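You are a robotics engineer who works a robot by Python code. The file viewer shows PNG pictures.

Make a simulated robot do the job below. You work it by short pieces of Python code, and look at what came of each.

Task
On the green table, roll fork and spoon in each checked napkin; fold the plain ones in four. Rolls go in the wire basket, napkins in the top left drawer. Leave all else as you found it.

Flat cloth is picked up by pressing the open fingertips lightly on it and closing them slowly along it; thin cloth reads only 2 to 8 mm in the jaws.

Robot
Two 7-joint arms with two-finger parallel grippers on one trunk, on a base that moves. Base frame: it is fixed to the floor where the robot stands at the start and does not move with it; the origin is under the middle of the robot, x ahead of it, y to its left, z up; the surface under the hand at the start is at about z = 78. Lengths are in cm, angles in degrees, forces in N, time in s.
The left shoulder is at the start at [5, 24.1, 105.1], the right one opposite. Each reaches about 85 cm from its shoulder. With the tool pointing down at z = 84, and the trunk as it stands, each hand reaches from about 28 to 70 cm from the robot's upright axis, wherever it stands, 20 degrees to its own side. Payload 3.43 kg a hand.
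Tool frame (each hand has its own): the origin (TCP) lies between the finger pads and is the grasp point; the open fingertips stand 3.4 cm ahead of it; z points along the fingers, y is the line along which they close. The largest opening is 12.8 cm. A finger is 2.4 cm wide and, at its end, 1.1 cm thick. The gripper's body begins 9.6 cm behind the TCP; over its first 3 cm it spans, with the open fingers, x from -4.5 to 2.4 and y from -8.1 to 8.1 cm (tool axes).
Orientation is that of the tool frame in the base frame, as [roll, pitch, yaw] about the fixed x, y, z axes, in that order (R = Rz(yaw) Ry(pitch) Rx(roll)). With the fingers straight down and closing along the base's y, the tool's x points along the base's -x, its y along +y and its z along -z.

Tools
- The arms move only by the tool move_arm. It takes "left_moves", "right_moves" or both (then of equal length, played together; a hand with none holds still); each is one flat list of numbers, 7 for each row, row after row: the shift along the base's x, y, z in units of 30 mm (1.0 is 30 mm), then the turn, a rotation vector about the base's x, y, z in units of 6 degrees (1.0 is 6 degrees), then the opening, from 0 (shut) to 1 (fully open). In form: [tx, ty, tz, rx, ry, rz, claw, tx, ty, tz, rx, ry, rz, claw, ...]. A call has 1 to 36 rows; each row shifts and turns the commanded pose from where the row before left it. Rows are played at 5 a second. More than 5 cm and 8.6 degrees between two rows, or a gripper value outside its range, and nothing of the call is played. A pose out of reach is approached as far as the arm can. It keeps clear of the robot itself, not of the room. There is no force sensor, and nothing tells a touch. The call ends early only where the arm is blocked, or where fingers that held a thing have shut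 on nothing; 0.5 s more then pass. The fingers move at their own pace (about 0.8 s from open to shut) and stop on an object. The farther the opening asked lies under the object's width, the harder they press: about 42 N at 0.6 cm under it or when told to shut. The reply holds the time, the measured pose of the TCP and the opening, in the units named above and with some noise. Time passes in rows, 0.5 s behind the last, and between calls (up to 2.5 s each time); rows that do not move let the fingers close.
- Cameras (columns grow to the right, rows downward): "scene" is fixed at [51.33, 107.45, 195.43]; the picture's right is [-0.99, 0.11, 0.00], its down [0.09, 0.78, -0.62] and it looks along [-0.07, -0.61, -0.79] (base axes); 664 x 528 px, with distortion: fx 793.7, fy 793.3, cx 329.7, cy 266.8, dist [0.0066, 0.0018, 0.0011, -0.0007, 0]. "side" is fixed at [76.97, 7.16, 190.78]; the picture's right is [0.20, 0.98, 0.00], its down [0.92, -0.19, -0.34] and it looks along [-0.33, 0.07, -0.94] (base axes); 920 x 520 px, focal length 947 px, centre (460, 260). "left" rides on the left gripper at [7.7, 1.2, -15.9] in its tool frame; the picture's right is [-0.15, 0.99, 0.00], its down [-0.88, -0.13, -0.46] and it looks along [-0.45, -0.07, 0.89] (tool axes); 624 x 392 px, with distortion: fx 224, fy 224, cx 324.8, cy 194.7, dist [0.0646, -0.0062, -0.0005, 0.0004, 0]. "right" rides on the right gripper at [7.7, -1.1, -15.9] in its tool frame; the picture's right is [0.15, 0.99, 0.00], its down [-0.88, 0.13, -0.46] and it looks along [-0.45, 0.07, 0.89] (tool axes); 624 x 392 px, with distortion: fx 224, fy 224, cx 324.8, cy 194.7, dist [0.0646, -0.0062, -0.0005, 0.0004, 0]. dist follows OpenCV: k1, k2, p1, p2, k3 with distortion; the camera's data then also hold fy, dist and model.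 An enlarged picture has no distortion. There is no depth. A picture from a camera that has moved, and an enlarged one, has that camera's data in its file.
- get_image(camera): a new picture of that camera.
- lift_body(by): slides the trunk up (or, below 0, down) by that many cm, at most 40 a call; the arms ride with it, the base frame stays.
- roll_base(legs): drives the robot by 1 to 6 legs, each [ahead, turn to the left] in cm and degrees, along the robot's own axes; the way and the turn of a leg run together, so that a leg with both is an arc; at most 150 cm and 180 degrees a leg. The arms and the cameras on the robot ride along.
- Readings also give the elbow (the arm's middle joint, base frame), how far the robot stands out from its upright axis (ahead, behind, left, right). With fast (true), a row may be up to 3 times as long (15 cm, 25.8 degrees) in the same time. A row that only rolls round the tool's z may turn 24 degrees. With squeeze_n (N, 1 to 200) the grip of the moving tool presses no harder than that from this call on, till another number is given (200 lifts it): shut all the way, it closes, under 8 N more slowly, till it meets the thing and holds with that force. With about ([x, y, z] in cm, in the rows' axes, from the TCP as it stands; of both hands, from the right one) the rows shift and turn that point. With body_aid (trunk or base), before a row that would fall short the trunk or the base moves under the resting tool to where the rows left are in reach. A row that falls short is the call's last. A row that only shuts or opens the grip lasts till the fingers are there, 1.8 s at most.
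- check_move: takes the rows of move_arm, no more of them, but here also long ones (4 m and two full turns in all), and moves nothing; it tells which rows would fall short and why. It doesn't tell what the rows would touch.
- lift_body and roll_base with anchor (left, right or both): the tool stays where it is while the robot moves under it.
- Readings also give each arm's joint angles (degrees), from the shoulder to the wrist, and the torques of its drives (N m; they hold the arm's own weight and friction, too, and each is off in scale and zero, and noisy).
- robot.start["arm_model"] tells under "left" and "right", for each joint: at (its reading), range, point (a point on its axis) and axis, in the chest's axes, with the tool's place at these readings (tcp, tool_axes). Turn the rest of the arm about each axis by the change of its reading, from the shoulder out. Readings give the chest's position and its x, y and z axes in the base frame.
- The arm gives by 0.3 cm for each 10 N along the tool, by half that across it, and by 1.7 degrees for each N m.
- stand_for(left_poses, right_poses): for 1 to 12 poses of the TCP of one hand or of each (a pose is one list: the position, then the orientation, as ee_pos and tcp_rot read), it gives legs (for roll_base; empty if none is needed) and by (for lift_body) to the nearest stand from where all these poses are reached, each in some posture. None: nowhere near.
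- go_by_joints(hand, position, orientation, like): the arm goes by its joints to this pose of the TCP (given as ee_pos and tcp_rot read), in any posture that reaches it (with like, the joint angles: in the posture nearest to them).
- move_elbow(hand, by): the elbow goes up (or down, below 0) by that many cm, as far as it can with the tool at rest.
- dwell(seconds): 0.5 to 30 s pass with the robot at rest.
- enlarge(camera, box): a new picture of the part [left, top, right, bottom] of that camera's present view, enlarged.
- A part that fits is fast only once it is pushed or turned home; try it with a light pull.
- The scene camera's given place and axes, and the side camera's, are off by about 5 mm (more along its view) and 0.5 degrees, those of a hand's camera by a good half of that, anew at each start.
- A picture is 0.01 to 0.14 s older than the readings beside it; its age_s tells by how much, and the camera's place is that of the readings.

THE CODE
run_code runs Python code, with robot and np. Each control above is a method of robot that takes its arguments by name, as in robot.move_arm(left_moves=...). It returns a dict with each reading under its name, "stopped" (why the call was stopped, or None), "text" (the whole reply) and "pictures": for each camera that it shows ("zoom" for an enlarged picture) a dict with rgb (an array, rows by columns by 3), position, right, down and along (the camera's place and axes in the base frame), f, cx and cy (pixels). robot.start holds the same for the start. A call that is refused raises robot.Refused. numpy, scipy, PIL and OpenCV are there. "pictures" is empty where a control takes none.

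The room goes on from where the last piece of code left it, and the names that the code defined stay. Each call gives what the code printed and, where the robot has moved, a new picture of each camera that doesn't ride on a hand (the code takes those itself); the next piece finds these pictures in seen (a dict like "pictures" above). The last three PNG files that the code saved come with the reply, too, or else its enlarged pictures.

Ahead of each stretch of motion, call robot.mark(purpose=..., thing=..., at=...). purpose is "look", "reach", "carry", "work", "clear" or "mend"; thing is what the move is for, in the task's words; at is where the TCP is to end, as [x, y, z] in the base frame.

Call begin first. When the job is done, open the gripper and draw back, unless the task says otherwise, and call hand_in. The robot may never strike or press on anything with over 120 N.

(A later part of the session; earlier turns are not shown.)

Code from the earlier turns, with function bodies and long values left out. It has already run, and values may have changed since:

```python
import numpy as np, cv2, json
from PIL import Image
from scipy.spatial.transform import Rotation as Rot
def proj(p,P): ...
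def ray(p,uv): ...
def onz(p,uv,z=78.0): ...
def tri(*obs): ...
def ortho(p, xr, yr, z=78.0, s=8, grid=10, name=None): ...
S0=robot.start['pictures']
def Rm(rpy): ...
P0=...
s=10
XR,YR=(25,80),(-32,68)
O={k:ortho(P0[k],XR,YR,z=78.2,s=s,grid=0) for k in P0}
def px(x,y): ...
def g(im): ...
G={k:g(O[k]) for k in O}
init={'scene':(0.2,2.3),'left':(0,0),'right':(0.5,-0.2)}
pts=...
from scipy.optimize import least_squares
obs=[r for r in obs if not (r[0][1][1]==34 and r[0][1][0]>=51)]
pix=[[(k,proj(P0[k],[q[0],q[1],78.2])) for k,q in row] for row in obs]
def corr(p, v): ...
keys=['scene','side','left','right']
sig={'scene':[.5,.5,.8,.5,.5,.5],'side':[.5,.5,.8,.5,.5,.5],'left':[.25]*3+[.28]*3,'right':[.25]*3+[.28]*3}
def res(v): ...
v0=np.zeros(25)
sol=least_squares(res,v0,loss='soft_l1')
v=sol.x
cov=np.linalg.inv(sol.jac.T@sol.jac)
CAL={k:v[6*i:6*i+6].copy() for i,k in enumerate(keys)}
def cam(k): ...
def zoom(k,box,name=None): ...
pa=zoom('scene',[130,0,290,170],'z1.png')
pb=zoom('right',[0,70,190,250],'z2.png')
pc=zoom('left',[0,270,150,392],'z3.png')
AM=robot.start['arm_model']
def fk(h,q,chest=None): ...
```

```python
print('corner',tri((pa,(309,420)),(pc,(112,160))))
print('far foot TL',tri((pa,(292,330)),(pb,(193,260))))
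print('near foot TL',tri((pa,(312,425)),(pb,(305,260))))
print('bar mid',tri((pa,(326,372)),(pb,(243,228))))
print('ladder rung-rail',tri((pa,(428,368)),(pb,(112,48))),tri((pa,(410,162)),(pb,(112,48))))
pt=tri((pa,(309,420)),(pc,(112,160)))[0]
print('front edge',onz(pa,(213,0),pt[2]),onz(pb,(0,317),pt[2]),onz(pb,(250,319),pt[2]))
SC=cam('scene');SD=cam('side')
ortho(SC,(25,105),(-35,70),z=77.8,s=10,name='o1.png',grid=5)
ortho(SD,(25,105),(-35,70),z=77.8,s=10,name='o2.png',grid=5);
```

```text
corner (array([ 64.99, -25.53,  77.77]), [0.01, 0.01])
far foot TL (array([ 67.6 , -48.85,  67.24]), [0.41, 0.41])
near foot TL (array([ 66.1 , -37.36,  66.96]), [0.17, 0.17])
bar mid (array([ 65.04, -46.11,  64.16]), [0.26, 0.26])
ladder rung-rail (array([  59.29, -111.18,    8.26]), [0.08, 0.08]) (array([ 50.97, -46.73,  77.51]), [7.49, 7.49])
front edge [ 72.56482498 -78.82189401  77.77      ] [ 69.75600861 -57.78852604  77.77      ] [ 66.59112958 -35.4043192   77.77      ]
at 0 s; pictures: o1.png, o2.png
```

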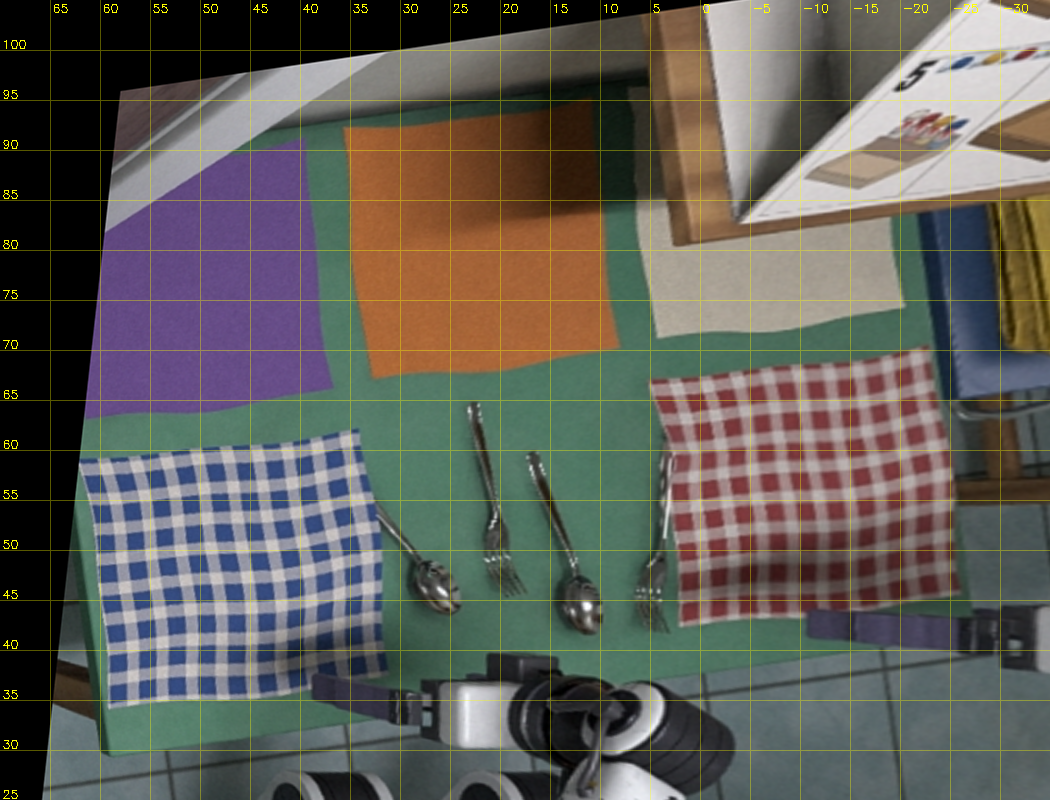

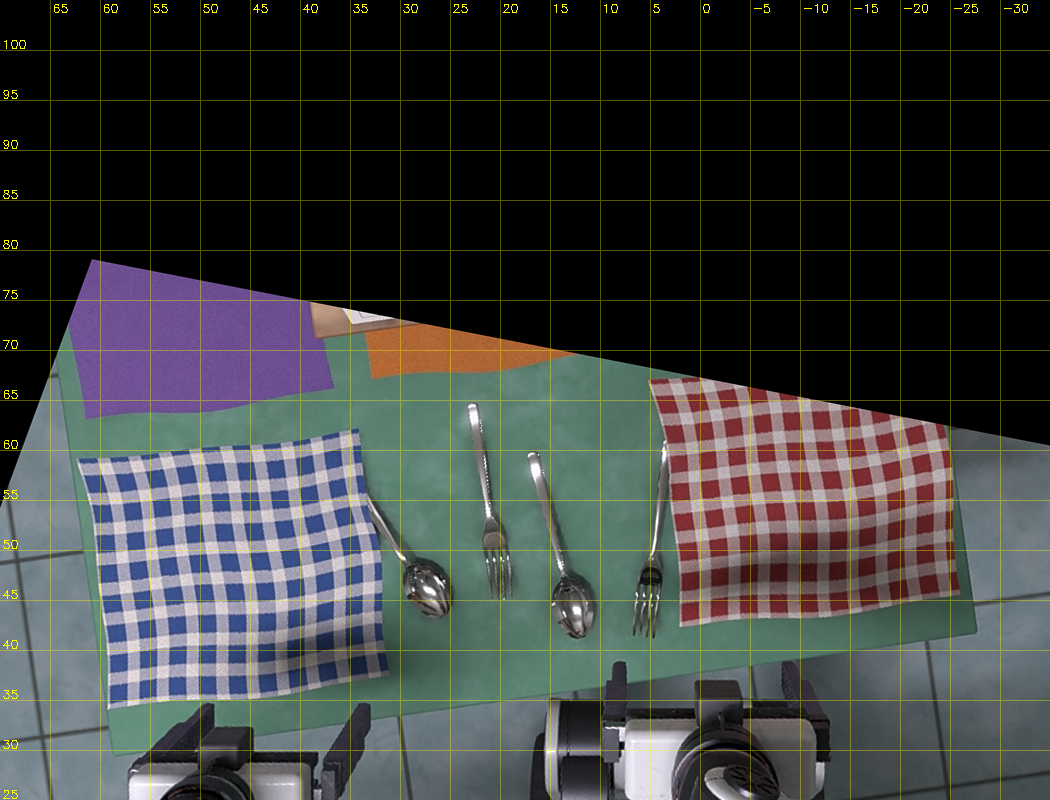

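```python
TH=8.0
RT=Rot.from_euler('z',TH,degrees=True).as_matrix()
def B(p): return RT@np.asarray(p,float)      # table axes -> base
def U(p): return RT.T@np.asarray(p,float)    # base -> table axes
def tcam(p):
    q=dict(p)
    for k in ('position','right','down','along'): q[k]=U(p[k])
    return q
def tc(k): return tcam(cam(k))
def tz(k,box,name=None): return tcam(zoom(k,box,name))
def view(k,ur,vr,z=77.8,s=20,grid=2,name=None):
    # enlarged and rectified view of a table patch (up=+u, left=+v)
    p=tc(k); c=proj(p,np.array([[u,v,z] for u in ur for v in vr])); H,W=p['rgb'].shape[:2]
    if not np.isnan(c).any():
        box=[max(0,c[:,0].min()-3),max(0,c[:,1].min()-3),min(W,c[:,0].max()+3),min(H,c[:,1].max()+3)]
        try: p=tz(k,[int(round(b)) for b in box])
        except Exception as e: print(e)
    return p,ortho(p,ur,vr,z=z,s=s,grid=grid,name=name)
p1,_=view('side',(38,70),(-10,32),z=78.3,s=24,name='o1.png')
p2,_=view('scene',(38,70),(-10,32),z=78.3,s=24,name='o2.png')
SCt=tc('scene');SDt=tc('side')
print('wheel',onz(SCt,(520,437),9),'knee',tri((SCt,(453,381)),(SDt,(443,205))))
print('trunk front',tri((SCt,(472,105)),(SDt,(285,12))))
ortho(SCt,(35,100),(-40,58),z=77.8,s=11,name='o3.png',grid=5);
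```

```text
wheel [-4.07802073 20.68901061  9.        ] knee (array([15.03, 14.9 , 35.85]), [0.4, 0.4])
trunk front (array([ 14.25,  -2.34, 102.68]), [0.18, 0.18])
at 0 s; pictures: o1.png, o2.png, o3.png
```

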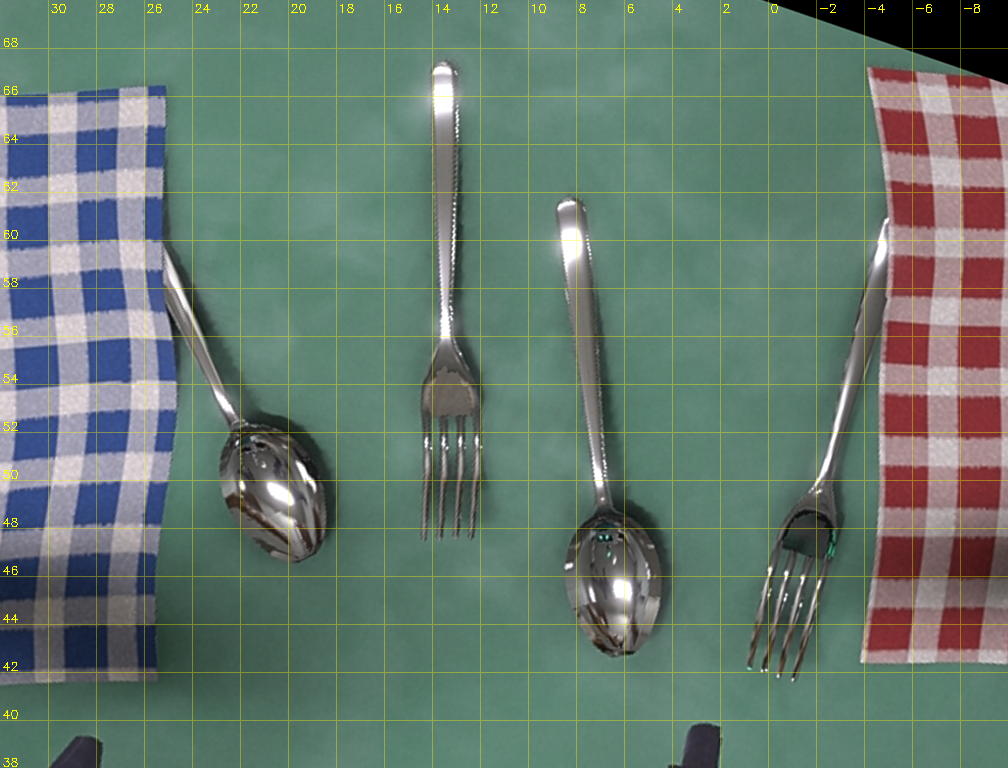

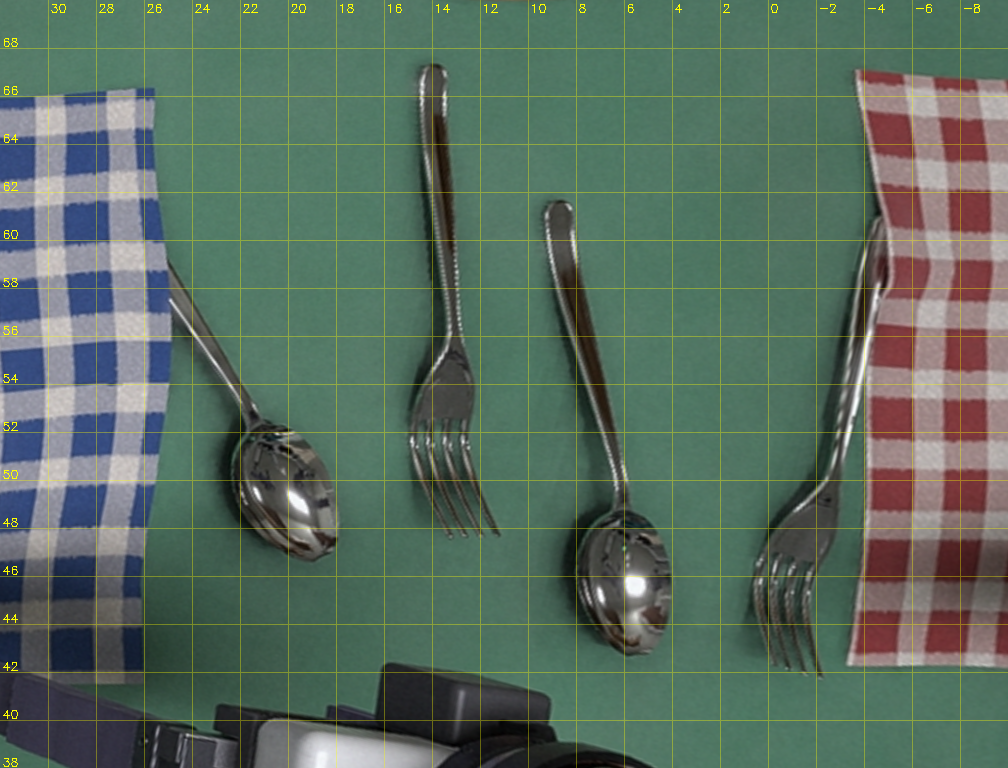

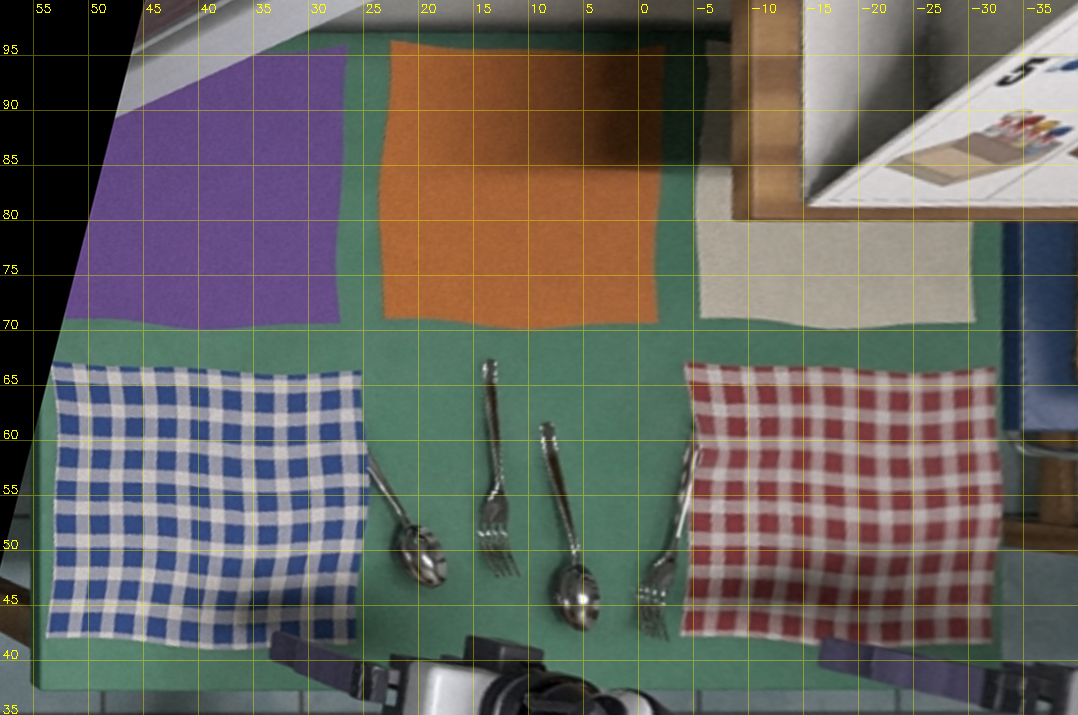

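```python
from scipy.interpolate import PchipInterpolator
R0=np.diag([-1.,1.,-1.])
def ori(yaw=0,fwd=0,side=0):
    # table axes. yaw about z; fwd: fingers lean to +u; side: fingers lean to +v
    return (Rot.from_euler('x',side,degrees=True)*Rot.from_euler('y',-fwd,degrees=True)*Rot.from_euler('z',yaw,degrees=True)).as_matrix()@R0
TIP=3.4
def tp(tip,R): return np.asarray(tip,float)-TIP*R[:,2]     # TCP for a fingertip place
def pose(tip,R): return [float(x) for x in B(tp(tip,R))]+[float(x) for x in Rot.from_matrix(RT@R).as_euler('xyz',degrees=True)]
ZT=77.7
Lp=[pose((u,v,ZT),ori(-90)) for u,v in ((42,-7.5),(66,-7.5),(39,-7.5))]
Rp=[pose((u,v,ZT),ori(-90)) for u,v in ((42,-28),(66,-28),(39,-28))]
print(robot.stand_for(left_poses=Lp,right_poses=Rp)['text'])
Lp2=Lp+[pose((71,-7.5,ZT),ori(-90)),pose((71,21,ZT),ori(-90)),pose((42,21,ZT),ori(-90))]
Rp2=Rp+[pose((71,-27.5,ZT),ori(-90)),pose((71,1,ZT),ori(-90)),pose((42,1,ZT),ori(-90))]
print(robot.stand_for(left_poses=Lp2,right_poses=Rp2)['text'])
def ik(h,tip,R,q0,chest,w=0.02):
    lo,hi=np.array(AM[h]['range']).T; P=tp(tip,R)
    def f(q):
        p,Rq,_,_=fk(h,q,chest)
        return np.r_[p-P,Rot.from_matrix(Rq@R.T).as_rotvec()*30,w*(q-q0)*0.1]
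    s=least_squares(f,np.clip(q0,lo+1.01,hi-1.01),bounds=(lo+1,hi-1)); return s.x,np.linalg.norm(s.fun[:6])
for ub in (10,13):
    ch=(np.array([ub,0,105.05]),np.eye(3))
    for h,pp in (('left',[(52,7,6),(49,-18,-90),(42,-7.5,-90),(66,-7.5,-90),(39,-7.5,-90),(71,-7.5,-90)]),('right',[(52,-3,-14),(49,-18,-90),(42,-28,-90),(66,-28,-90),(39,-28,-90),(71,1,-90)])):
        q=np.array(robot.start[h+'_joint angles'])
        for u,v,yw in pp:
            q,e=ik(h,(u,v,ZT),ori(yw),q,ch); print(ub,h,(u,v,yw),q.round(0),round(e,2),fk(h,q,ch)[2][3].round(0))
```

```text
legs: [[0.0, -26.6], [16.77, 0.0], [0.0, 26.6]]
by: 0.0
legs: None
by: None
10 left (52, 7, 6) [-65. 146.  63. 115. 104. -65.  79.] 5.47 [ 40.  40. 115.]
10 left (49, -18, -90) [-65. 146.  70. 124. 102. -50.  -4.] 24.22 [ 40.  40. 116.]
10 left (42, -7.5, -90) [-65. 146.  70. 130. 101. -57.   1.] 15.12 [ 40.  40. 116.]
10 left (66, -7.5, -90) [-65. 146.  64. 106. 106. -53. -25.] 20.62 [ 40.  40. 116.]
10 left (39, -7.5, -90) [-65. 146.  71. 134. 101. -57.   5.] 15.07 [ 40.  40. 116.]
10 left (71, -7.5, -90) [-65. 146.  62. 102. 106. -51. -29.] 22.75 [ 40.  40. 115.]
10 right (52, -3, -14) [ 101.   18. -103.   99.  -81.   79.  -86.] 0.0 [ 45. -32. 110.]
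10 right (49, -18, -90) [ 106.   46. -110.  119.  -84.   78.  -20.] 0.0 [ 37. -45. 111.]
10 right (42, -28, -90) [ 109.   72. -112.  135.  -88.   83.  -29.] 0.0 [ 26. -53. 108.]
10 right (66, -28, -90) [  99.   40. -106.   74.  -80.   82.  -57.] 0.0 [ 40. -42. 108.]
10 right (39, -28, -90) [ 104.   77. -105.  141.  -90.   86.  -27.] 0.0 [ 24. -54. 107.]
10 right (71, 1, -90) [ 90. -20. -98.   9. -82.  89. -62.] 0.2 [ 43. -12. 105.]
13 left (52, 7, 6) [-65. 146.  64. 119. 103. -65.  84.] 4.74 [ 43.  40. 116.]
13 left (49, -18, -90) [-65. 146.  70. 127. 102. -50.  -2.] 23.88 [ 43.  40. 116.]
13 left (42, -7.5, -90) [-65. 146.  71. 134. 101. -57.   5.] 15.07 [ 43.  40. 116.]
13 left (66, -7.5, -90) [-65. 146.  64. 109. 105. -54. -22.] 19.49 [ 43.  40. 116.]
13 left (39, -7.5, -90) [-65. 146.  72. 137. 101. -57.   9.] 15.18 [ 43.  40. 116.]
13 left (71, -7.5, -90) [-65. 146.  63. 104. 106. -52. -26.] 21.44 [ 43.  40. 116.]
13 right (52, -3, -14) [ 101.   19. -103.  106.  -82.   78.  -81.] 0.0 [ 48. -32. 111.]
13 right (49, -18, -90) [ 106.   48. -109.  125.  -85.   78.  -15.] 0.0 [ 39. -46. 111.]
13 right (42, -28, -90) [ 109.   76. -111.  141.  -89.   85.  -27.] 0.0 [ 27. -54. 107.]
13 right (66, -28, -90) [ 100.   45. -106.   84.  -82.   82.  -53.] 0.0 [ 41. -45. 109.]
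13 right (39, -28, -90) [ 101.   79. -103.  143.  -89.   88.  -27.] 1.42 [ 26. -54. 106.]
13 right (71, 1, -90) [ 92.  -6. -97.  40. -83.  87. -44.] 0.01 [ 49. -19. 106.]
at 0 s; pictures: scene, side
```

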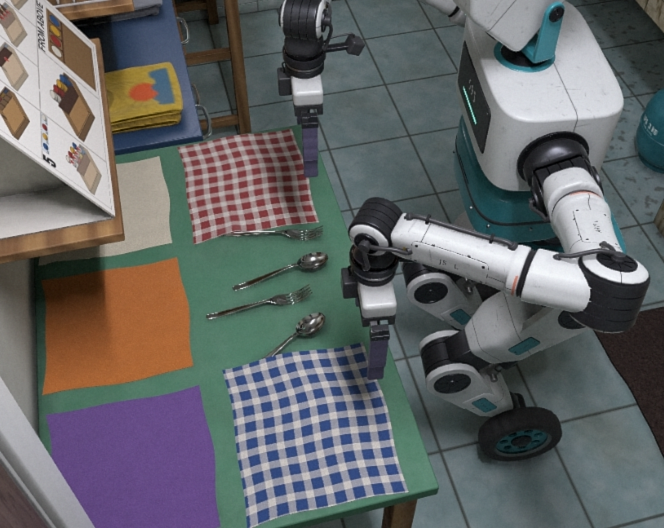

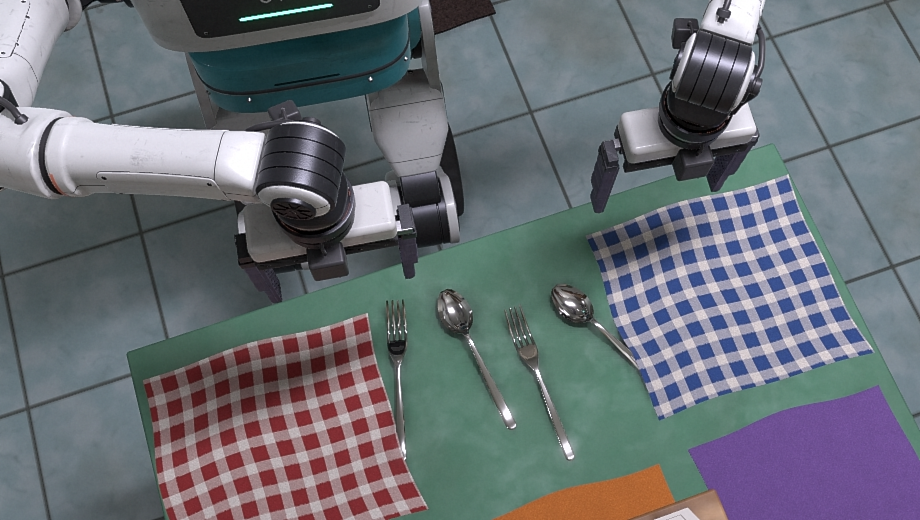

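```python
def chest_at(u,v,phi,z=105.05): return (np.array([u,v,z]),Rot.from_euler('z',phi,degrees=True).as_matrix())
for st in ((12.9,-2,-8),(12.5,-3.5,-14)):
    ch=chest_at(*st)
    for h,q,pp in (('left',np.array([100,30,-105,110,98,-80,50.]),[(52,7,6),(49,-18,-90),(42,-7.5,-90),(66,-7.5,-90),(39,-7.5,-90),(71,-7.5,-90),(54,27,0),(71,29,-90)]),('right',np.array(robot.start['right_joint angles']),[(52,7,6),(52,-3,-14),(49,-18,-90),(42,-28,-90),(66,-28,-90),(39,-28,-90),(71,-27.5,-90),(71,1,-90)])):
        for u,v,yw in pp:
            q,e=ik(h,(u,v,ZT),ori(yw),q,ch); print(st,h,(u,v,yw),q.round(0),round(e,2),fk(h,q,ch)[2][3].round(0))
r=robot.check_move(left_moves=[0,-4,0,0,0,-5,1]*3+[0,-2,-1,0,0,0,1]); print(r['text'])
```

```text
(12.9, -2, -8) left (52, 7, 6) [ 104.   40. -106.  120.   96.  -78.   92.] 0.0 [ 48.  36. 111.]
(12.9, -2, -8) left (49, -18, -90) [ 97.  -6. -98.  84.  98. -82.   7.] 0.0 [ 51.  12. 108.]
(12.9, -2, -8) left (42, -7.5, -90) [ 99.  10. -98. 117.  95. -80.  23.] 0.0 [ 52.  20. 110.]
(12.9, -2, -8) left (66, -7.5, -90) [ 95.   8. -98.  67.  97. -85. -24.] 0.0 [ 52.  19. 107.]
(12.9, -2, -8) left (39, -7.5, -90) [ 98.   8. -97. 120.  94. -81.  30.] 0.0 [ 52.  19. 109.]
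(12.9, -2, -8) left (71, -7.5, -90) [ 92.   1. -96.  47.  96. -87. -36.] 0.0 [ 52.  16. 106.]
(12.9, -2, -8) left (54, 27, 0) [ 95.  77. -96. 121.  90. -88.  52.] 0.0 [ 34.  49. 106.]
(12.9, -2, -8) left (71, 29, -90) [ 93.  54. -95.  76.  92. -88. -60.] 0.0 [ 44.  42. 106.]
(12.9, -2, -8) right (52, 7, 6) [  99.  -13. -101.   77.  -78.   80. -106.] 0.0 [ 45. -22. 110.]
(12.9, -2, -8) right (52, -3, -14) [ 102.    5. -104.   95.  -78.   77.  -87.] 0.0 [ 45. -31. 111.]
(12.9, -2, -8) right (49, -18, -90) [ 110.   31. -113.  116.  -80.   72.  -18.] 0.0 [ 38. -45. 114.]
(12.9, -2, -8) right (42, -28, -90) [ 115.   57. -118.  134.  -85.   76.  -25.] 0.0 [ 28. -54. 112.]
(12.9, -2, -8) right (66, -28, -90) [ 101.   27. -111.   73.  -75.   79.  -56.] 0.0 [ 40. -43. 110.]
(12.9, -2, -8) right (39, -28, -90) [ 110.   61. -112.  140.  -88.   80.  -21.] 0.0 [ 26. -55. 110.]
(12.9, -2, -8) right (71, -27.5, -90) [  96.   18. -104.   52.  -78.   84.  -65.] 0.0 [ 43. -38. 108.]
(12.9, -2, -8) right (71, 1, -90) [ 90. -22. -90.  24. -90.  87. -52.] 1.88 [ 44. -17. 105.]
(12.5, -3.5, -14) left (52, 7, 6) [ 105.   52. -107.  126.   94.  -80.   93.] 0.0 [ 48.  36. 110.]
(12.5, -3.5, -14) left (49, -18, -90) [ 97.   4. -98.  93.  97. -82.  12.] 0.0 [ 53.  12. 109.]
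(12.5, -3.5, -14) left (42, -7.5, -90) [ 99.  19. -99. 124.  94. -80.  27.] 0.0 [ 54.  20. 110.]
(12.5, -3.5, -14) left (66, -7.5, -90) [ 95.  20. -99.  77.  97. -84. -20.] 0.0 [ 54.  20. 107.]
(12.5, -3.5, -14) left (39, -7.5, -90) [ 98.  17. -97. 127.  93. -81.  34.] 0.0 [ 54.  18. 109.]
(12.5, -3.5, -14) left (71, -7.5, -90) [ 93.  15. -97.  61.  96. -86. -30.] 0.0 [ 54.  17. 106.]
(12.5, -3.5, -14) left (54, 27, 0) [ 95.  90. -95. 125.  90. -89.  49.] 0.0 [ 33.  48. 105.]
(12.5, -3.5, -14) left (71, 29, -90) [ 93.  66. -94.  81.  91. -88. -61.] 0.0 [ 44.  42. 106.]
(12.5, -3.5, -14) right (52, 7, 6) [  89.  -22.  -90.   67.  -91.   89. -111.] 0.36 [ 42. -22. 105.]
(12.5, -3.5, -14) right (52, -3, -14) [ 90.  -4. -90.  85. -90.  90. -91.] 0.0 [ 42. -31. 105.]
(12.5, -3.5, -14) right (49, -18, -90) [ 89.  24. -90. 109. -91.  90. -19.] 0.0 [ 37. -46. 105.]
(12.5, -3.5, -14) right (42, -28, -90) [ 89.  48. -90. 128. -91.  90. -24.] 0.0 [ 28. -55. 105.]
(12.5, -3.5, -14) right (66, -28, -90) [ 90.  16. -90.  61. -90.  90. -59.] 0.0 [ 39. -42. 105.]
(12.5, -3.5, -14) right (39, -28, -90) [ 89.  51. -90. 134. -91.  90. -21.] 0.0 [ 26. -55. 105.]
(12.5, -3.5, -14) right (71, -27.5, -90) [ 90.   2. -90.  34. -90.  90. -72.] 0.01 [ 42. -35. 105.]
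(12.5, -3.5, -14) right (71, 1, -90) [ 89. -22. -90.  34. -91.  83. -48.] 5.42 [ 42. -22. 105.]
left hand would fall short: row 3, 4 (row 3: joint 1, 2 at its end (1 is at the shoulder); short by 8.5 cm and 21.0 degrees; the last pose is in reach with the trunk moved by 5.0 cm; with body_aid the robot looks for a place from which the rows are in reach)
at 0 s; pictures: scene, side
```

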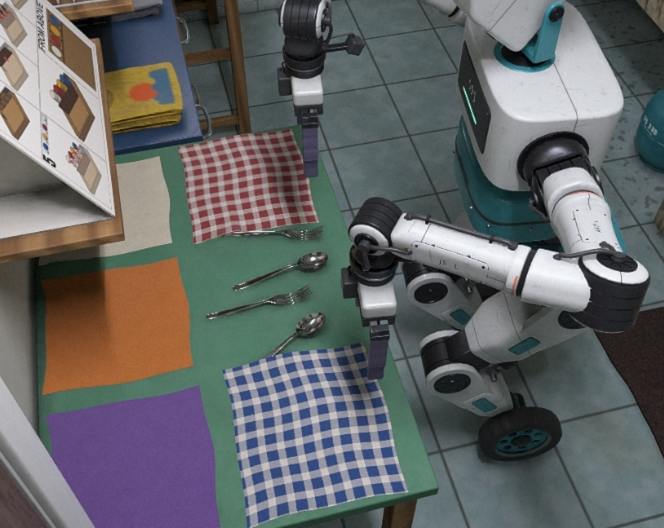

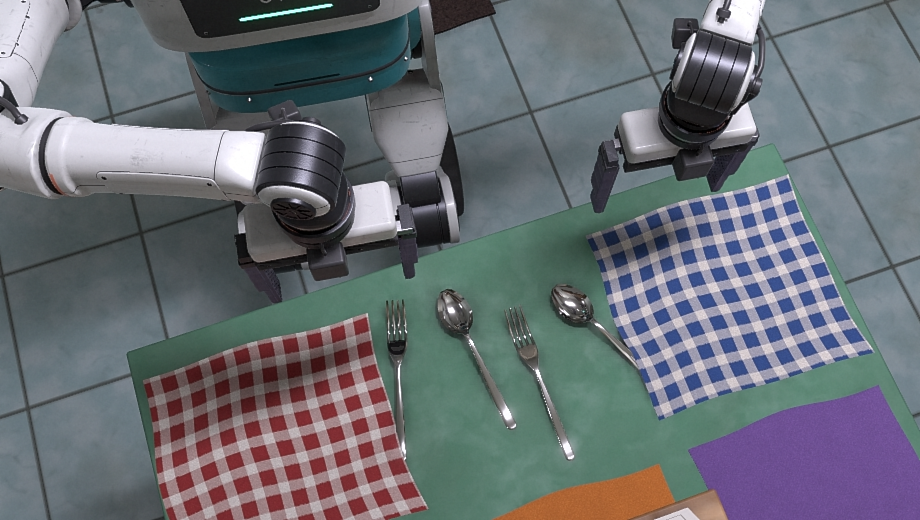

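```python
CMD={}; LAST={'r':robot.start}
def meas(h,r=None):
    r=r or LAST['r']; R=RT.T@Rm(r[h+'_tcp_rot']); return U(r[h+'_ee_pos'])+TIP*R[:,2],R
def sync(h,w=None):
    t,R=meas(h); CMD[h]=[t,R,(CMD[h][2] if h in CMD else 12.8) if w is None else w]
def show(r=None):
    r=r or LAST['r']
    print('t',r['t'],'stopped',r['stopped'],'base',r['robot x, y, heading'],'chest',r['chest position'])
    for h in ('left','right'):
        t,R=meas(h,r); e=t-CMD[h][0]; a=Rot.from_matrix(R@CMD[h][1].T).as_rotvec(degrees=True)
        print(' ',h,'tip',t.round(2),'err',e.round(2),a.round(1),'w',r[h+'_grip_width'],'q',r[h+'_joint angles'],'tq',r[h+'_joint torques'])
def fill(h,wps):
    out=[list(CMD[h])]
    for w in wps:
        w=list(w)+[None]*(3-len(w))
        out.append([np.asarray(w[0],float) if w[0] is not None else out[-1][0], w[1] if w[1] is not None else out[-1][1], w[2] if w[2] is not None else out[-1][2]])
    return out
def plan(left=None,right=None,v=3.6,a=7.0,ease=2.0,n=None):
    W={h:fill(h,w) for h,w in (('left',left),('right',right)) if w}
    K=len(next(iter(W.values()))); assert all(len(w)==K for w in W.values())
    cost=[0]
    for i in range(1,K):
        c=0.3
        for w in W.values():
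            c=max(c,np.linalg.norm(w[i][0]-w[i-1][0])/v,np.linalg.norm(tp(*w[i][:2])-tp(*w[i-1][:2]))/v,np.degrees(Rot.from_matrix(w[i][1]@w[i-1][1].T).magnitude())/a)
        cost.append(cost[-1]+c)
    N=n or int(np.ceil(cost[-1]+ease))
    while True:
        t=(np.arange(N)+0.5); sp=np.minimum(1,np.minimum(t,N-t)/max(ease,1e-3)); S=np.r_[0,np.cumsum(sp)]; S=S/S[-1]*cost[-1]
        out={}; ok=True
        for h,w in W.items():
            P=PchipInterpolator(cost,np.array([x[0] for x in w]))(S); G=PchipInterpolator(cost,[x[2] for x in w])(S)
            Rr=w[K//2][1]; RV=PchipInterpolator(cost,np.array([Rot.from_matrix(x[1]@Rr.T).as_rotvec() for x in w]))(S)
            seq=[[P[i],Rot.from_rotvec(RV[i]).as_matrix()@Rr,float(G[i])] for i in range(N+1)]
            for i in range(N):
                if np.linalg.norm(tp(*seq[i+1][:2])-tp(*seq[i][:2]))>4.9 or np.degrees(Rot.from_matrix(seq[i+1][1]@seq[i][1].T).magnitude())>8.4: ok=False
            out[h]=seq[1:]
        if ok: return out
        N+=1
def rows(h,seq,start=None):
    prev=start or CMD[h]; out=[]
    for s_ in seq:
        d=B(tp(*s_[:2])-tp(*prev[:2]))/3.0; rv=B(Rot.from_matrix(s_[1]@prev[1].T).as_rotvec(degrees=True))/6.0
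        out+= [float(x) for x in d]+[float(x) for x in rv]+[float(np.clip(s_[2]/12.8,0,1))]; prev=s_
    return out
def chain(*specs):
    # several plans one after the other, played as one
    keep={h:list(CMD[h]) for h in CMD}; hands=[h for h in ('left','right') if any(sp.get(h) for sp in specs)]; out={h:[] for h in hands}
    try:
        for sp in specs:
            p=plan(**sp); N=len(next(iter(p.values())))
            for h in hands:
                out[h]+=p.get(h,[list(CMD[h])]*N); CMD[h]=list(out[h][-1])
    finally: CMD.update(keep)
    return out
def check(p):
    kw={}
    for h,seq in p.items():
        k=int(np.ceil(len(seq)/36)); sub=seq[::-1][::k][::-1]; kw[h+'_moves']=rows(h,sub)
    t=robot.check_move(**kw)['text']; print('check:',len(seq),'rows;',t); return t
def play(p,quiet=False,**kw):
    N=len(next(iter(p.values()))); k=int(np.ceil(N/36)); m=int(np.ceil(N/k))
    for i in range(0,N,m):
        r=robot.move_arm(**{h+'_moves':rows(h,seq[i:i+m]) for h,seq in p.items()},**kw); LAST['r']=r
        for h,seq in p.items(): CMD[h]=list(seq[i:i+m][-1])
        if r['stopped']: print('STOPPED',r['text']); show(); raise RuntimeError('stopped')
    if not quiet: show()
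    return r
def mark(purpose,thing,tip,R=None): robot.mark(purpose=purpose,thing=thing,at=[round(float(x),1) for x in B(tp(tip,R0 if R is None else R))])
sync('left',12.8);sync('right',12.8)
mark('reach','spoon',(52,7.25,ZT+0.2))
LAST['r']=robot.roll_base(legs=[[13,0]]); print(LAST['r']['text'])
sync('left');sync('right')
p=plan(right=[((52,7.25,85),ori(6.2),4.0)]); check(p)
```

```text
t: 1.5
left_ee_pos: [50.67, 37.96, 92.7]
left_tcp_rot: [179.8, -0.1, -180.0]
left_grip_width: 12.82
left_joint angles: [-20.0, 113.8, 28.1, 112.4, 112.9, -87.3, 31.8]
left_joint torques: [7.83, 8.27, 6.11, -2.5, -0.04, -0.04, 0.04]
left_elbow: [24.2, 52.1, 117.0]
right_ee_pos: [56.97, 0.97, 100.34]
right_tcp_rot: [179.9, 0.0, -180.0]
right_grip_width: 12.82
right_joint angles: [116.1, 8.1, -90.3, 77.6, -65.3, 98.4, -108.7]
right_joint torques: [13.85, 2.2, 5.96, -1.91, 0.03, 0.01, -0.02]
right_elbow: [45.8, -26.5, 118.7]
trunk travel left (down, up): [-22.2, 17.9]
robot x, y, heading: [12.64, -0.16, -0.0]
stands out: [48.0, 28.0, 59.0, 32.0]
chest position: [12.96, 0.0, 105.05]
chest axes: [[1.0, -0.0001, -0.0002], [0.0001, 1.0, 0.0], [0.0002, 0.0, 1.0]]
check: 8 rows; every row is in reach
at 2 s; pictures: scene, side
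```

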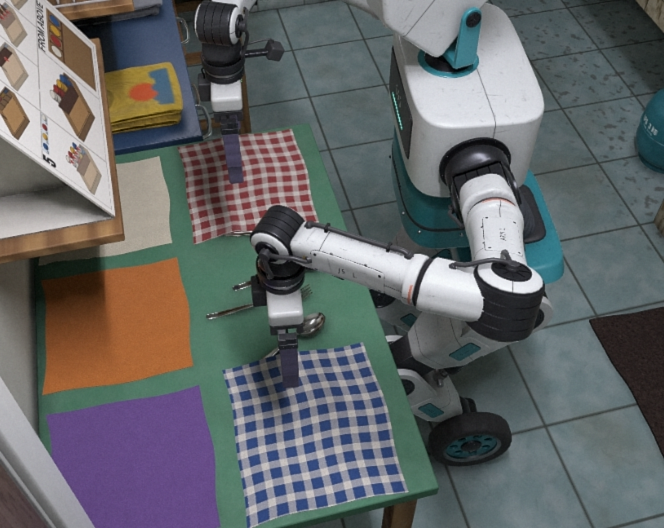

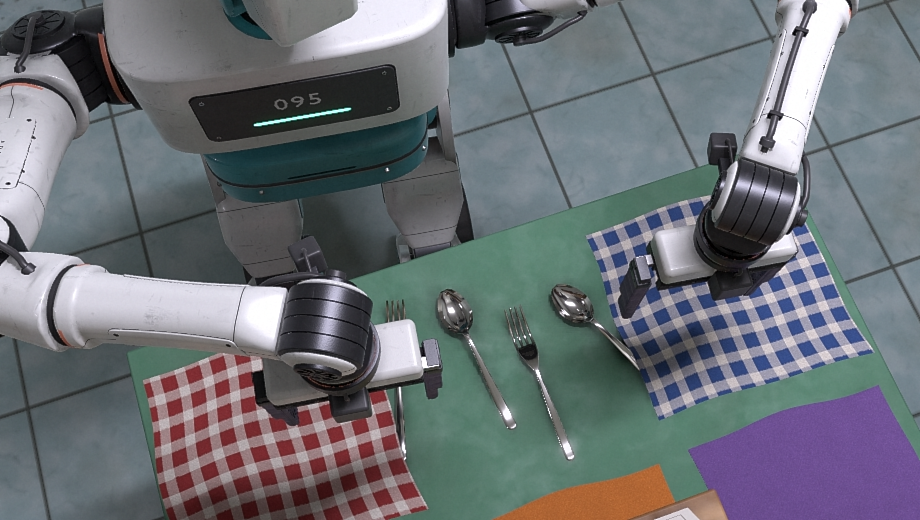

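```python
def raw(k): return robot.get_image(camera=k)['pictures'][k]
VIEWS=[(k,S0[k]) for k in keys]+[('left',raw('left')),('right',raw('right'))]
mark('reach','spoon',(52,7.25,ZT+0.2))
play(p)
VIEWS.append(('right',raw('right')))
Image.fromarray(VIEWS[-1][1]['rgb']).resize((1248,784),Image.LANCZOS).save('r.png')
ortho(tcam(corr(VIEWS[-1][1],CAL['right'])),(38,70),(-10,32),z=78.3,s=24,grid=2,name='o1.png');
Image.fromarray(VIEWS[-2][1]['rgb']).resize((1248,784),Image.LANCZOS).save('r0.png')
```

```text
t 3.5 stopped None base [13.02, 0.3, 0.1] chest [13.0, 0.0, 105.05]
  left tip [55.5  30.55 89.31] err [0.05 0.   0.01] [-0.  -0.1 -0. ] w 12.82 q [-20.0, 113.8, 28.1, 112.4, 112.8, -87.3, 31.8] tq [7.8, 7.9, 6.17, -2.35, -0.02, -0.05, -0.05]
  right tip [52.01  7.3  85.  ] err [0.01 0.05 0.  ] [-0.1  0.2  0. ] w 3.96 q [105.9, -12.9, -94.2, 74.4, -72.9, 87.0, -108.0] tq [12.48, 2.92, 6.27, -1.01, -0.03, -0.07, 0.06]
at 4 s; pictures: scene, side, r.png, o1.png, r0.png
```

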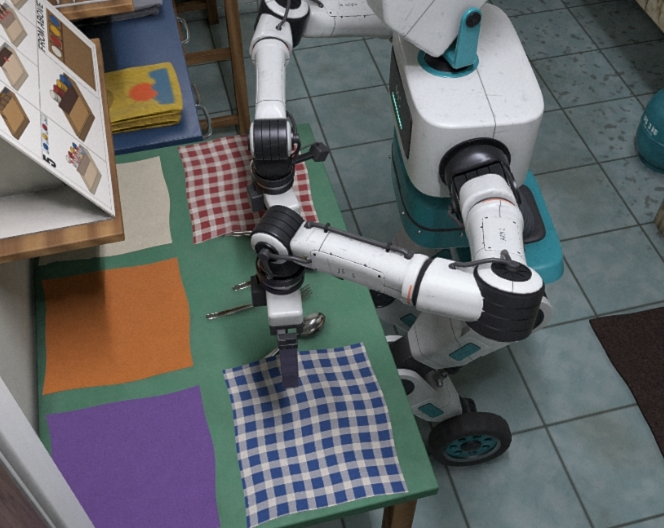

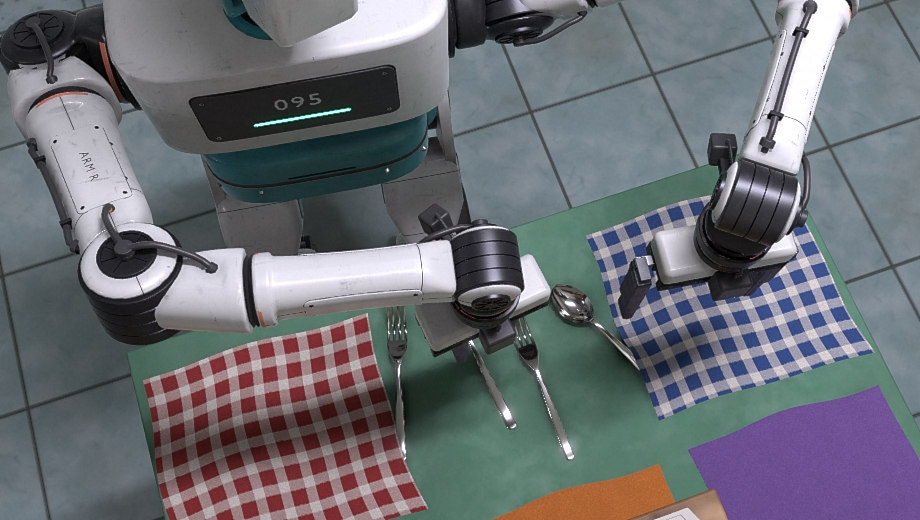

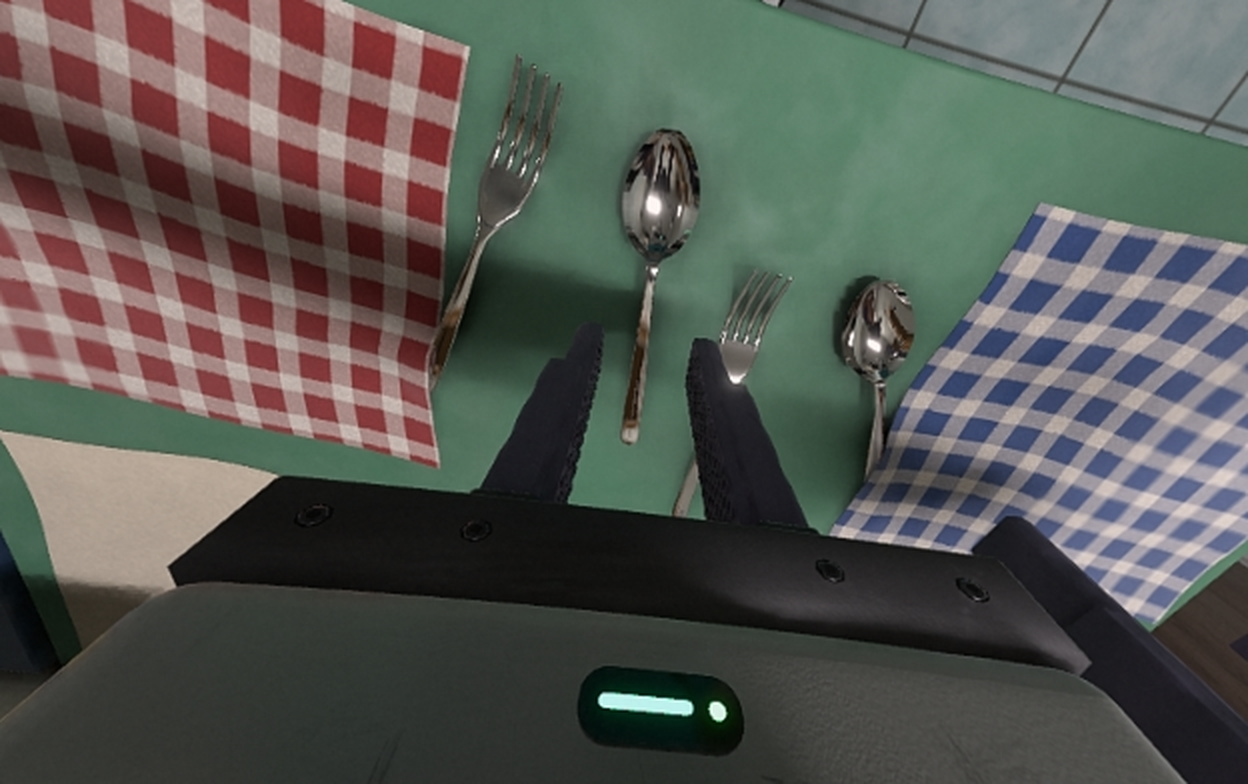

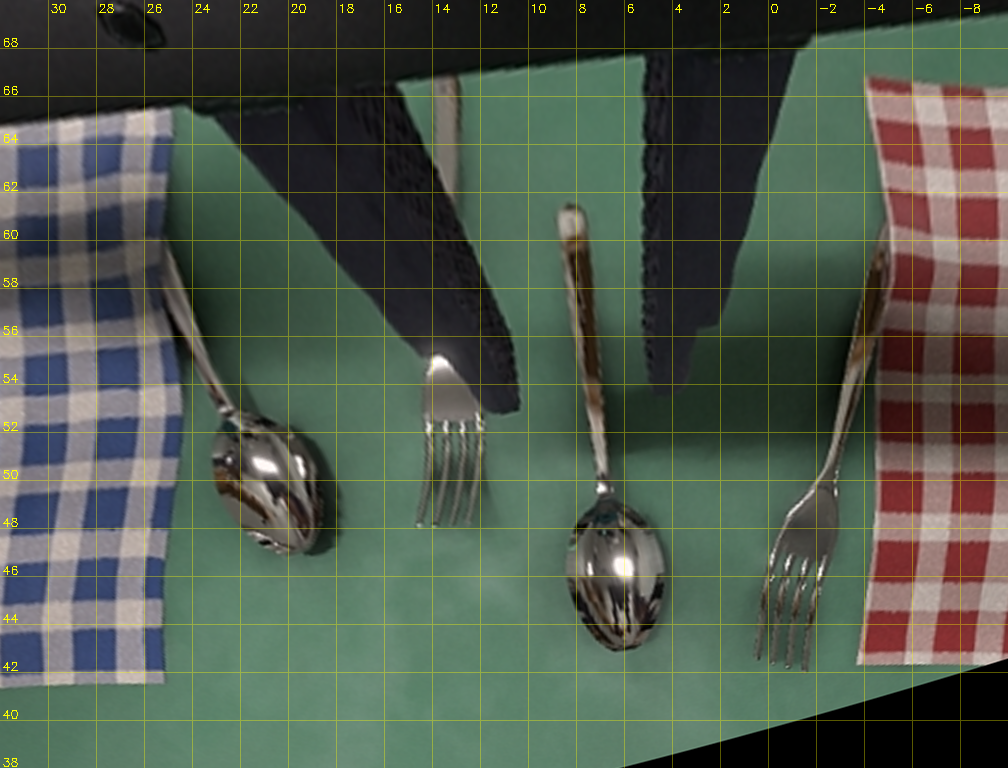

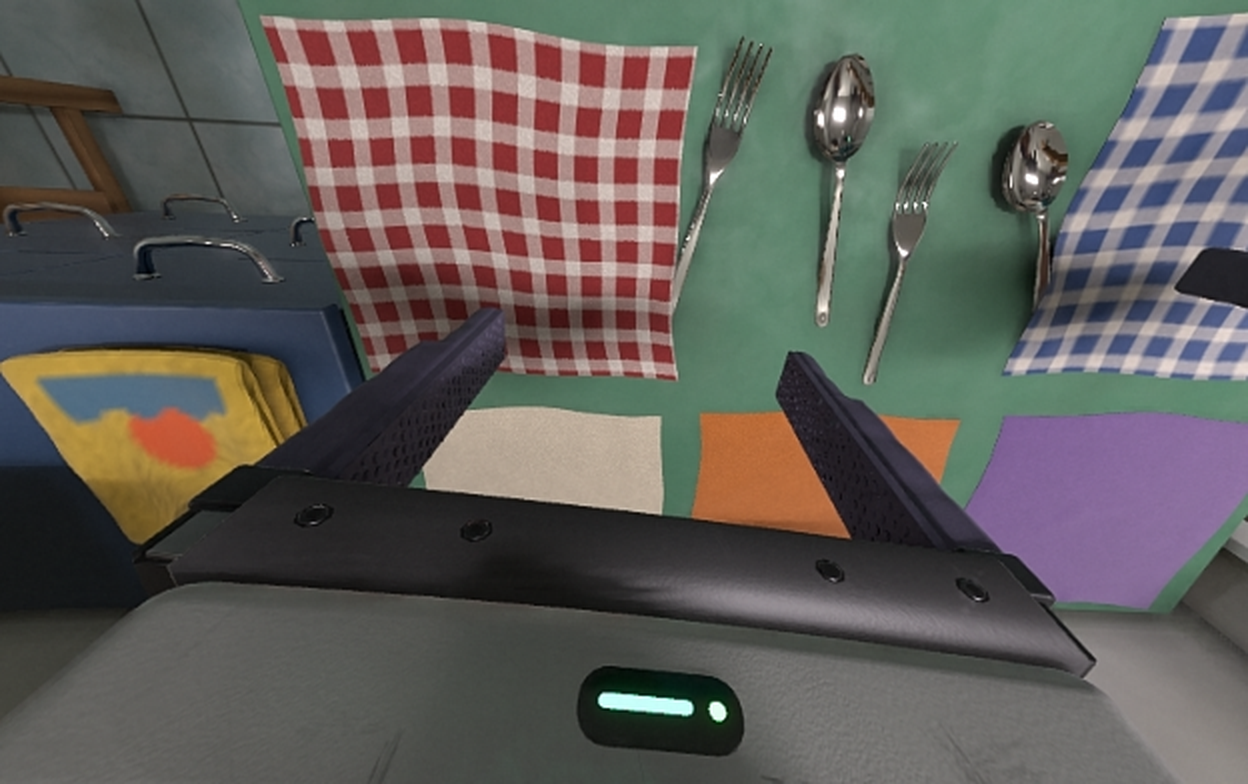

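```python
s=10; XR,YR=(35,75),(-38,60)
OO=[ortho(tcam(corr(p_,CAL[k])),XR,YR,z=77.8,s=s,grid=0) for k,p_ in VIEWS]; GG=[g(o) for o in OO]
pix=[]
for x in (44,48,52,56,60,64):
  for y in (-29,-25,-20,-15,-11,-7,28,32,37,42,47,51):
    if y in (28,-7) and x>=56: continue
    c,r=map(int,px(x,y)); h=20; T=GG[0][r-h:r+h+1,c-h:c+h+1]; row=[]
    for j,(k,p_) in enumerate(VIEWS):
        w=8; W=GG[j][r-h-w:r+h+w+1,c-h-w:c+h+w+1]
        if (OO[j][r-h-w:r+h+w+1,c-h-w:c+h+w+1].sum(-1)==0).any(): continue
        m=cv2.matchTemplate(W,T,cv2.TM_CCOEFF_NORMED); _,mx,_,(a,b)=cv2.minMaxLoc(m)
        if mx>0.88 and 0<a<2*w and 0<b<2*w:
            da=0.5*(m[b,a-1]-m[b,a+1])/(m[b,a-1]-2*m[b,a]+m[b,a+1]); db=0.5*(m[b-1,a]-m[b+1,a])/(m[b-1,a]-2*m[b,a]+m[b+1,a])
            row.append((j,proj(tcam(corr(p_,CAL[k])),[x-(b+db-w)/s,y-(a+da-w)/s,77.8])))
    if len(row)>2: pix.append(row)
print(len(pix),np.bincount([j for r in pix for j,_ in r]))
def res(v):
    C=[corr(p_,v[6*keys.index(k):6*keys.index(k)+6]) for k,p_ in VIEWS]; z=v[24]; out=[]
    for row in pix:
        Q=np.array([onz(C[j],uv,z)[:2] for j,uv in row]); out+=list(((Q-Q.mean(0))/0.05).ravel())
    for i,k in enumerate(keys): out+=list(v[6*i:6*i+6]/sig[k])
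    out.append((z-78.1)/0.6); return np.array(out)
sol=least_squares(res,np.r_[np.concatenate([CAL[k] for k in keys]),77.8],loss='soft_l1'); v=sol.x
cov=np.linalg.inv(sol.jac.T@sol.jac)
print({k:v[6*i:6*i+6].round(2) for i,k in enumerate(keys)},v[24],np.sqrt(cov[24,24]),np.std(sol.fun))
CAL={k:v[6*i:6*i+6].copy() for i,k in enumerate(keys)}
pz=tz('right',[260,130,388,210])
im=pz['rgb'].copy(); t,R=meas('right')
for sy in (-1,1):
    for sx in (-1,1):
        for e in (0,1.1):
            q=proj(pz,t+R[:,1]*sy*(1.98+e)+R[:,0]*sx*1.2); cv2.circle(im,tuple(int(round(a)) for a in q),2,(255,255,0),-1)
Image.fromarray(im).resize((1248,784),Image.LANCZOS).save('z1.png')
```

```text
65 [64 58 39 41 35 36 31]
{'scene': array([-0.01, -0.16,  0.73,  0.57, -0.06,  0.08]), 'side': array([-0.16,  0.04,  0.1 , -0.1 , -0.02, -0.29]), 'left': array([ 0.08,  0.1 , -0.16,  0.14, -0.6 , -0.06]), 'right': array([ 0.37, -0.28,  0.01,  0.13, -0.12, -0.15])} 77.82772483186613 0.18658231682006976 0.34638095186194157
at 4 s; pictures: z1.png
```

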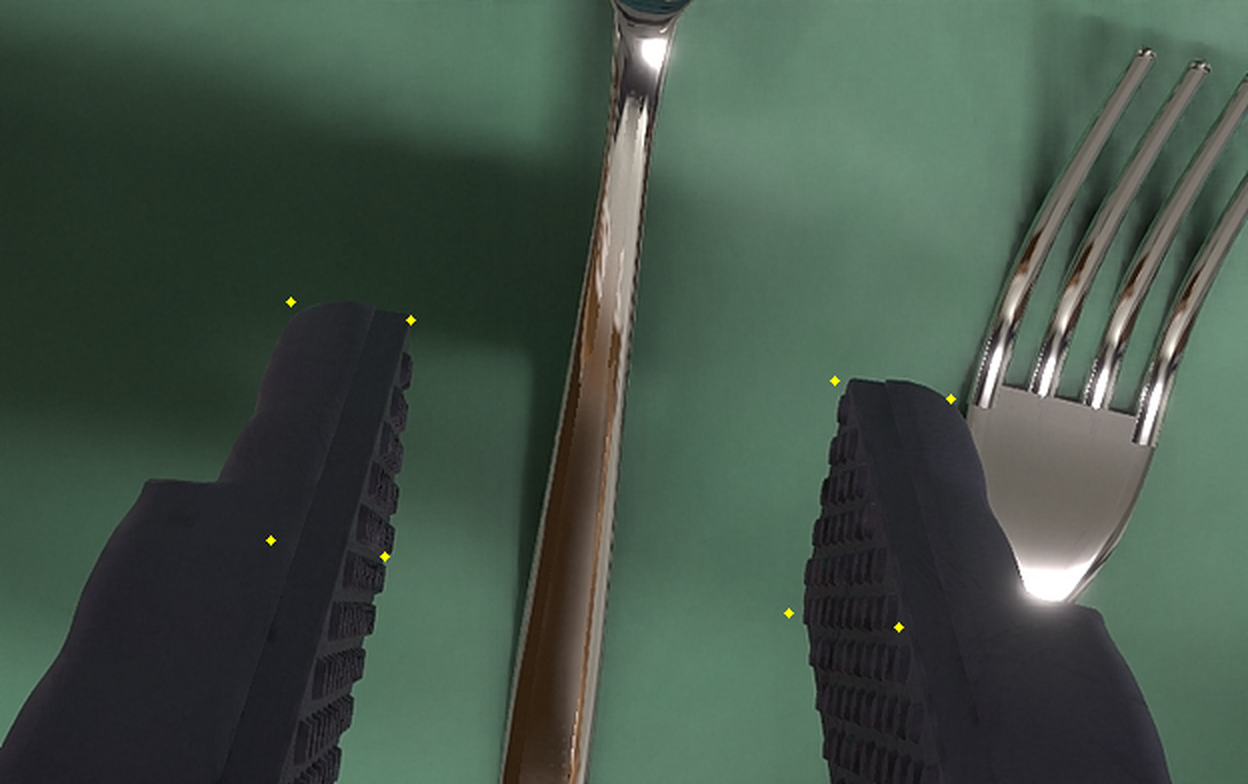

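```python
ZC=77.83
mark('reach','spoon',(52,7.25,78.2))
play(chain(dict(right=[((52,7.25,78.2),None,3.0)],v=2.2)),quiet=True)
play({'right':[[CMD['right'][0],CMD['right'][1],0.0]]},squeeze_n=30)
def hand(k,name,box=None):
    p=tz(k,box) if box else tc(k)
    Image.fromarray(p['rgb']).resize((1248,784),Image.LANCZOS).save(name); return p
hand('right','r.png',[165,50,485,250]);
```

```text
t 6.5 stopped None base [13.02, 0.3, 0.1] chest [13.0, -0.0, 105.13]
  left tip [55.5  30.54 89.32] err [ 0.05 -0.01  0.02] [-0.  -0.1  0.1] w 12.82 q [-20.1, 113.8, 28.1, 112.5, 112.8, -87.2, 31.8] tq [7.43, 8.53, 5.98, -2.14, -0.07, -0.03, 0.0]
  right tip [52.01  7.25 78.23] err [0.01 0.   0.03] [-0.1  0.2  0. ] w 0.61 q [100.3, -13.5, -100.8, 76.1, -76.8, 80.0, -106.8] tq [12.69, 1.63, 6.34, -0.8, 0.02, 0.04, 0.01]
at 7 s; pictures: scene, side, r.png
```

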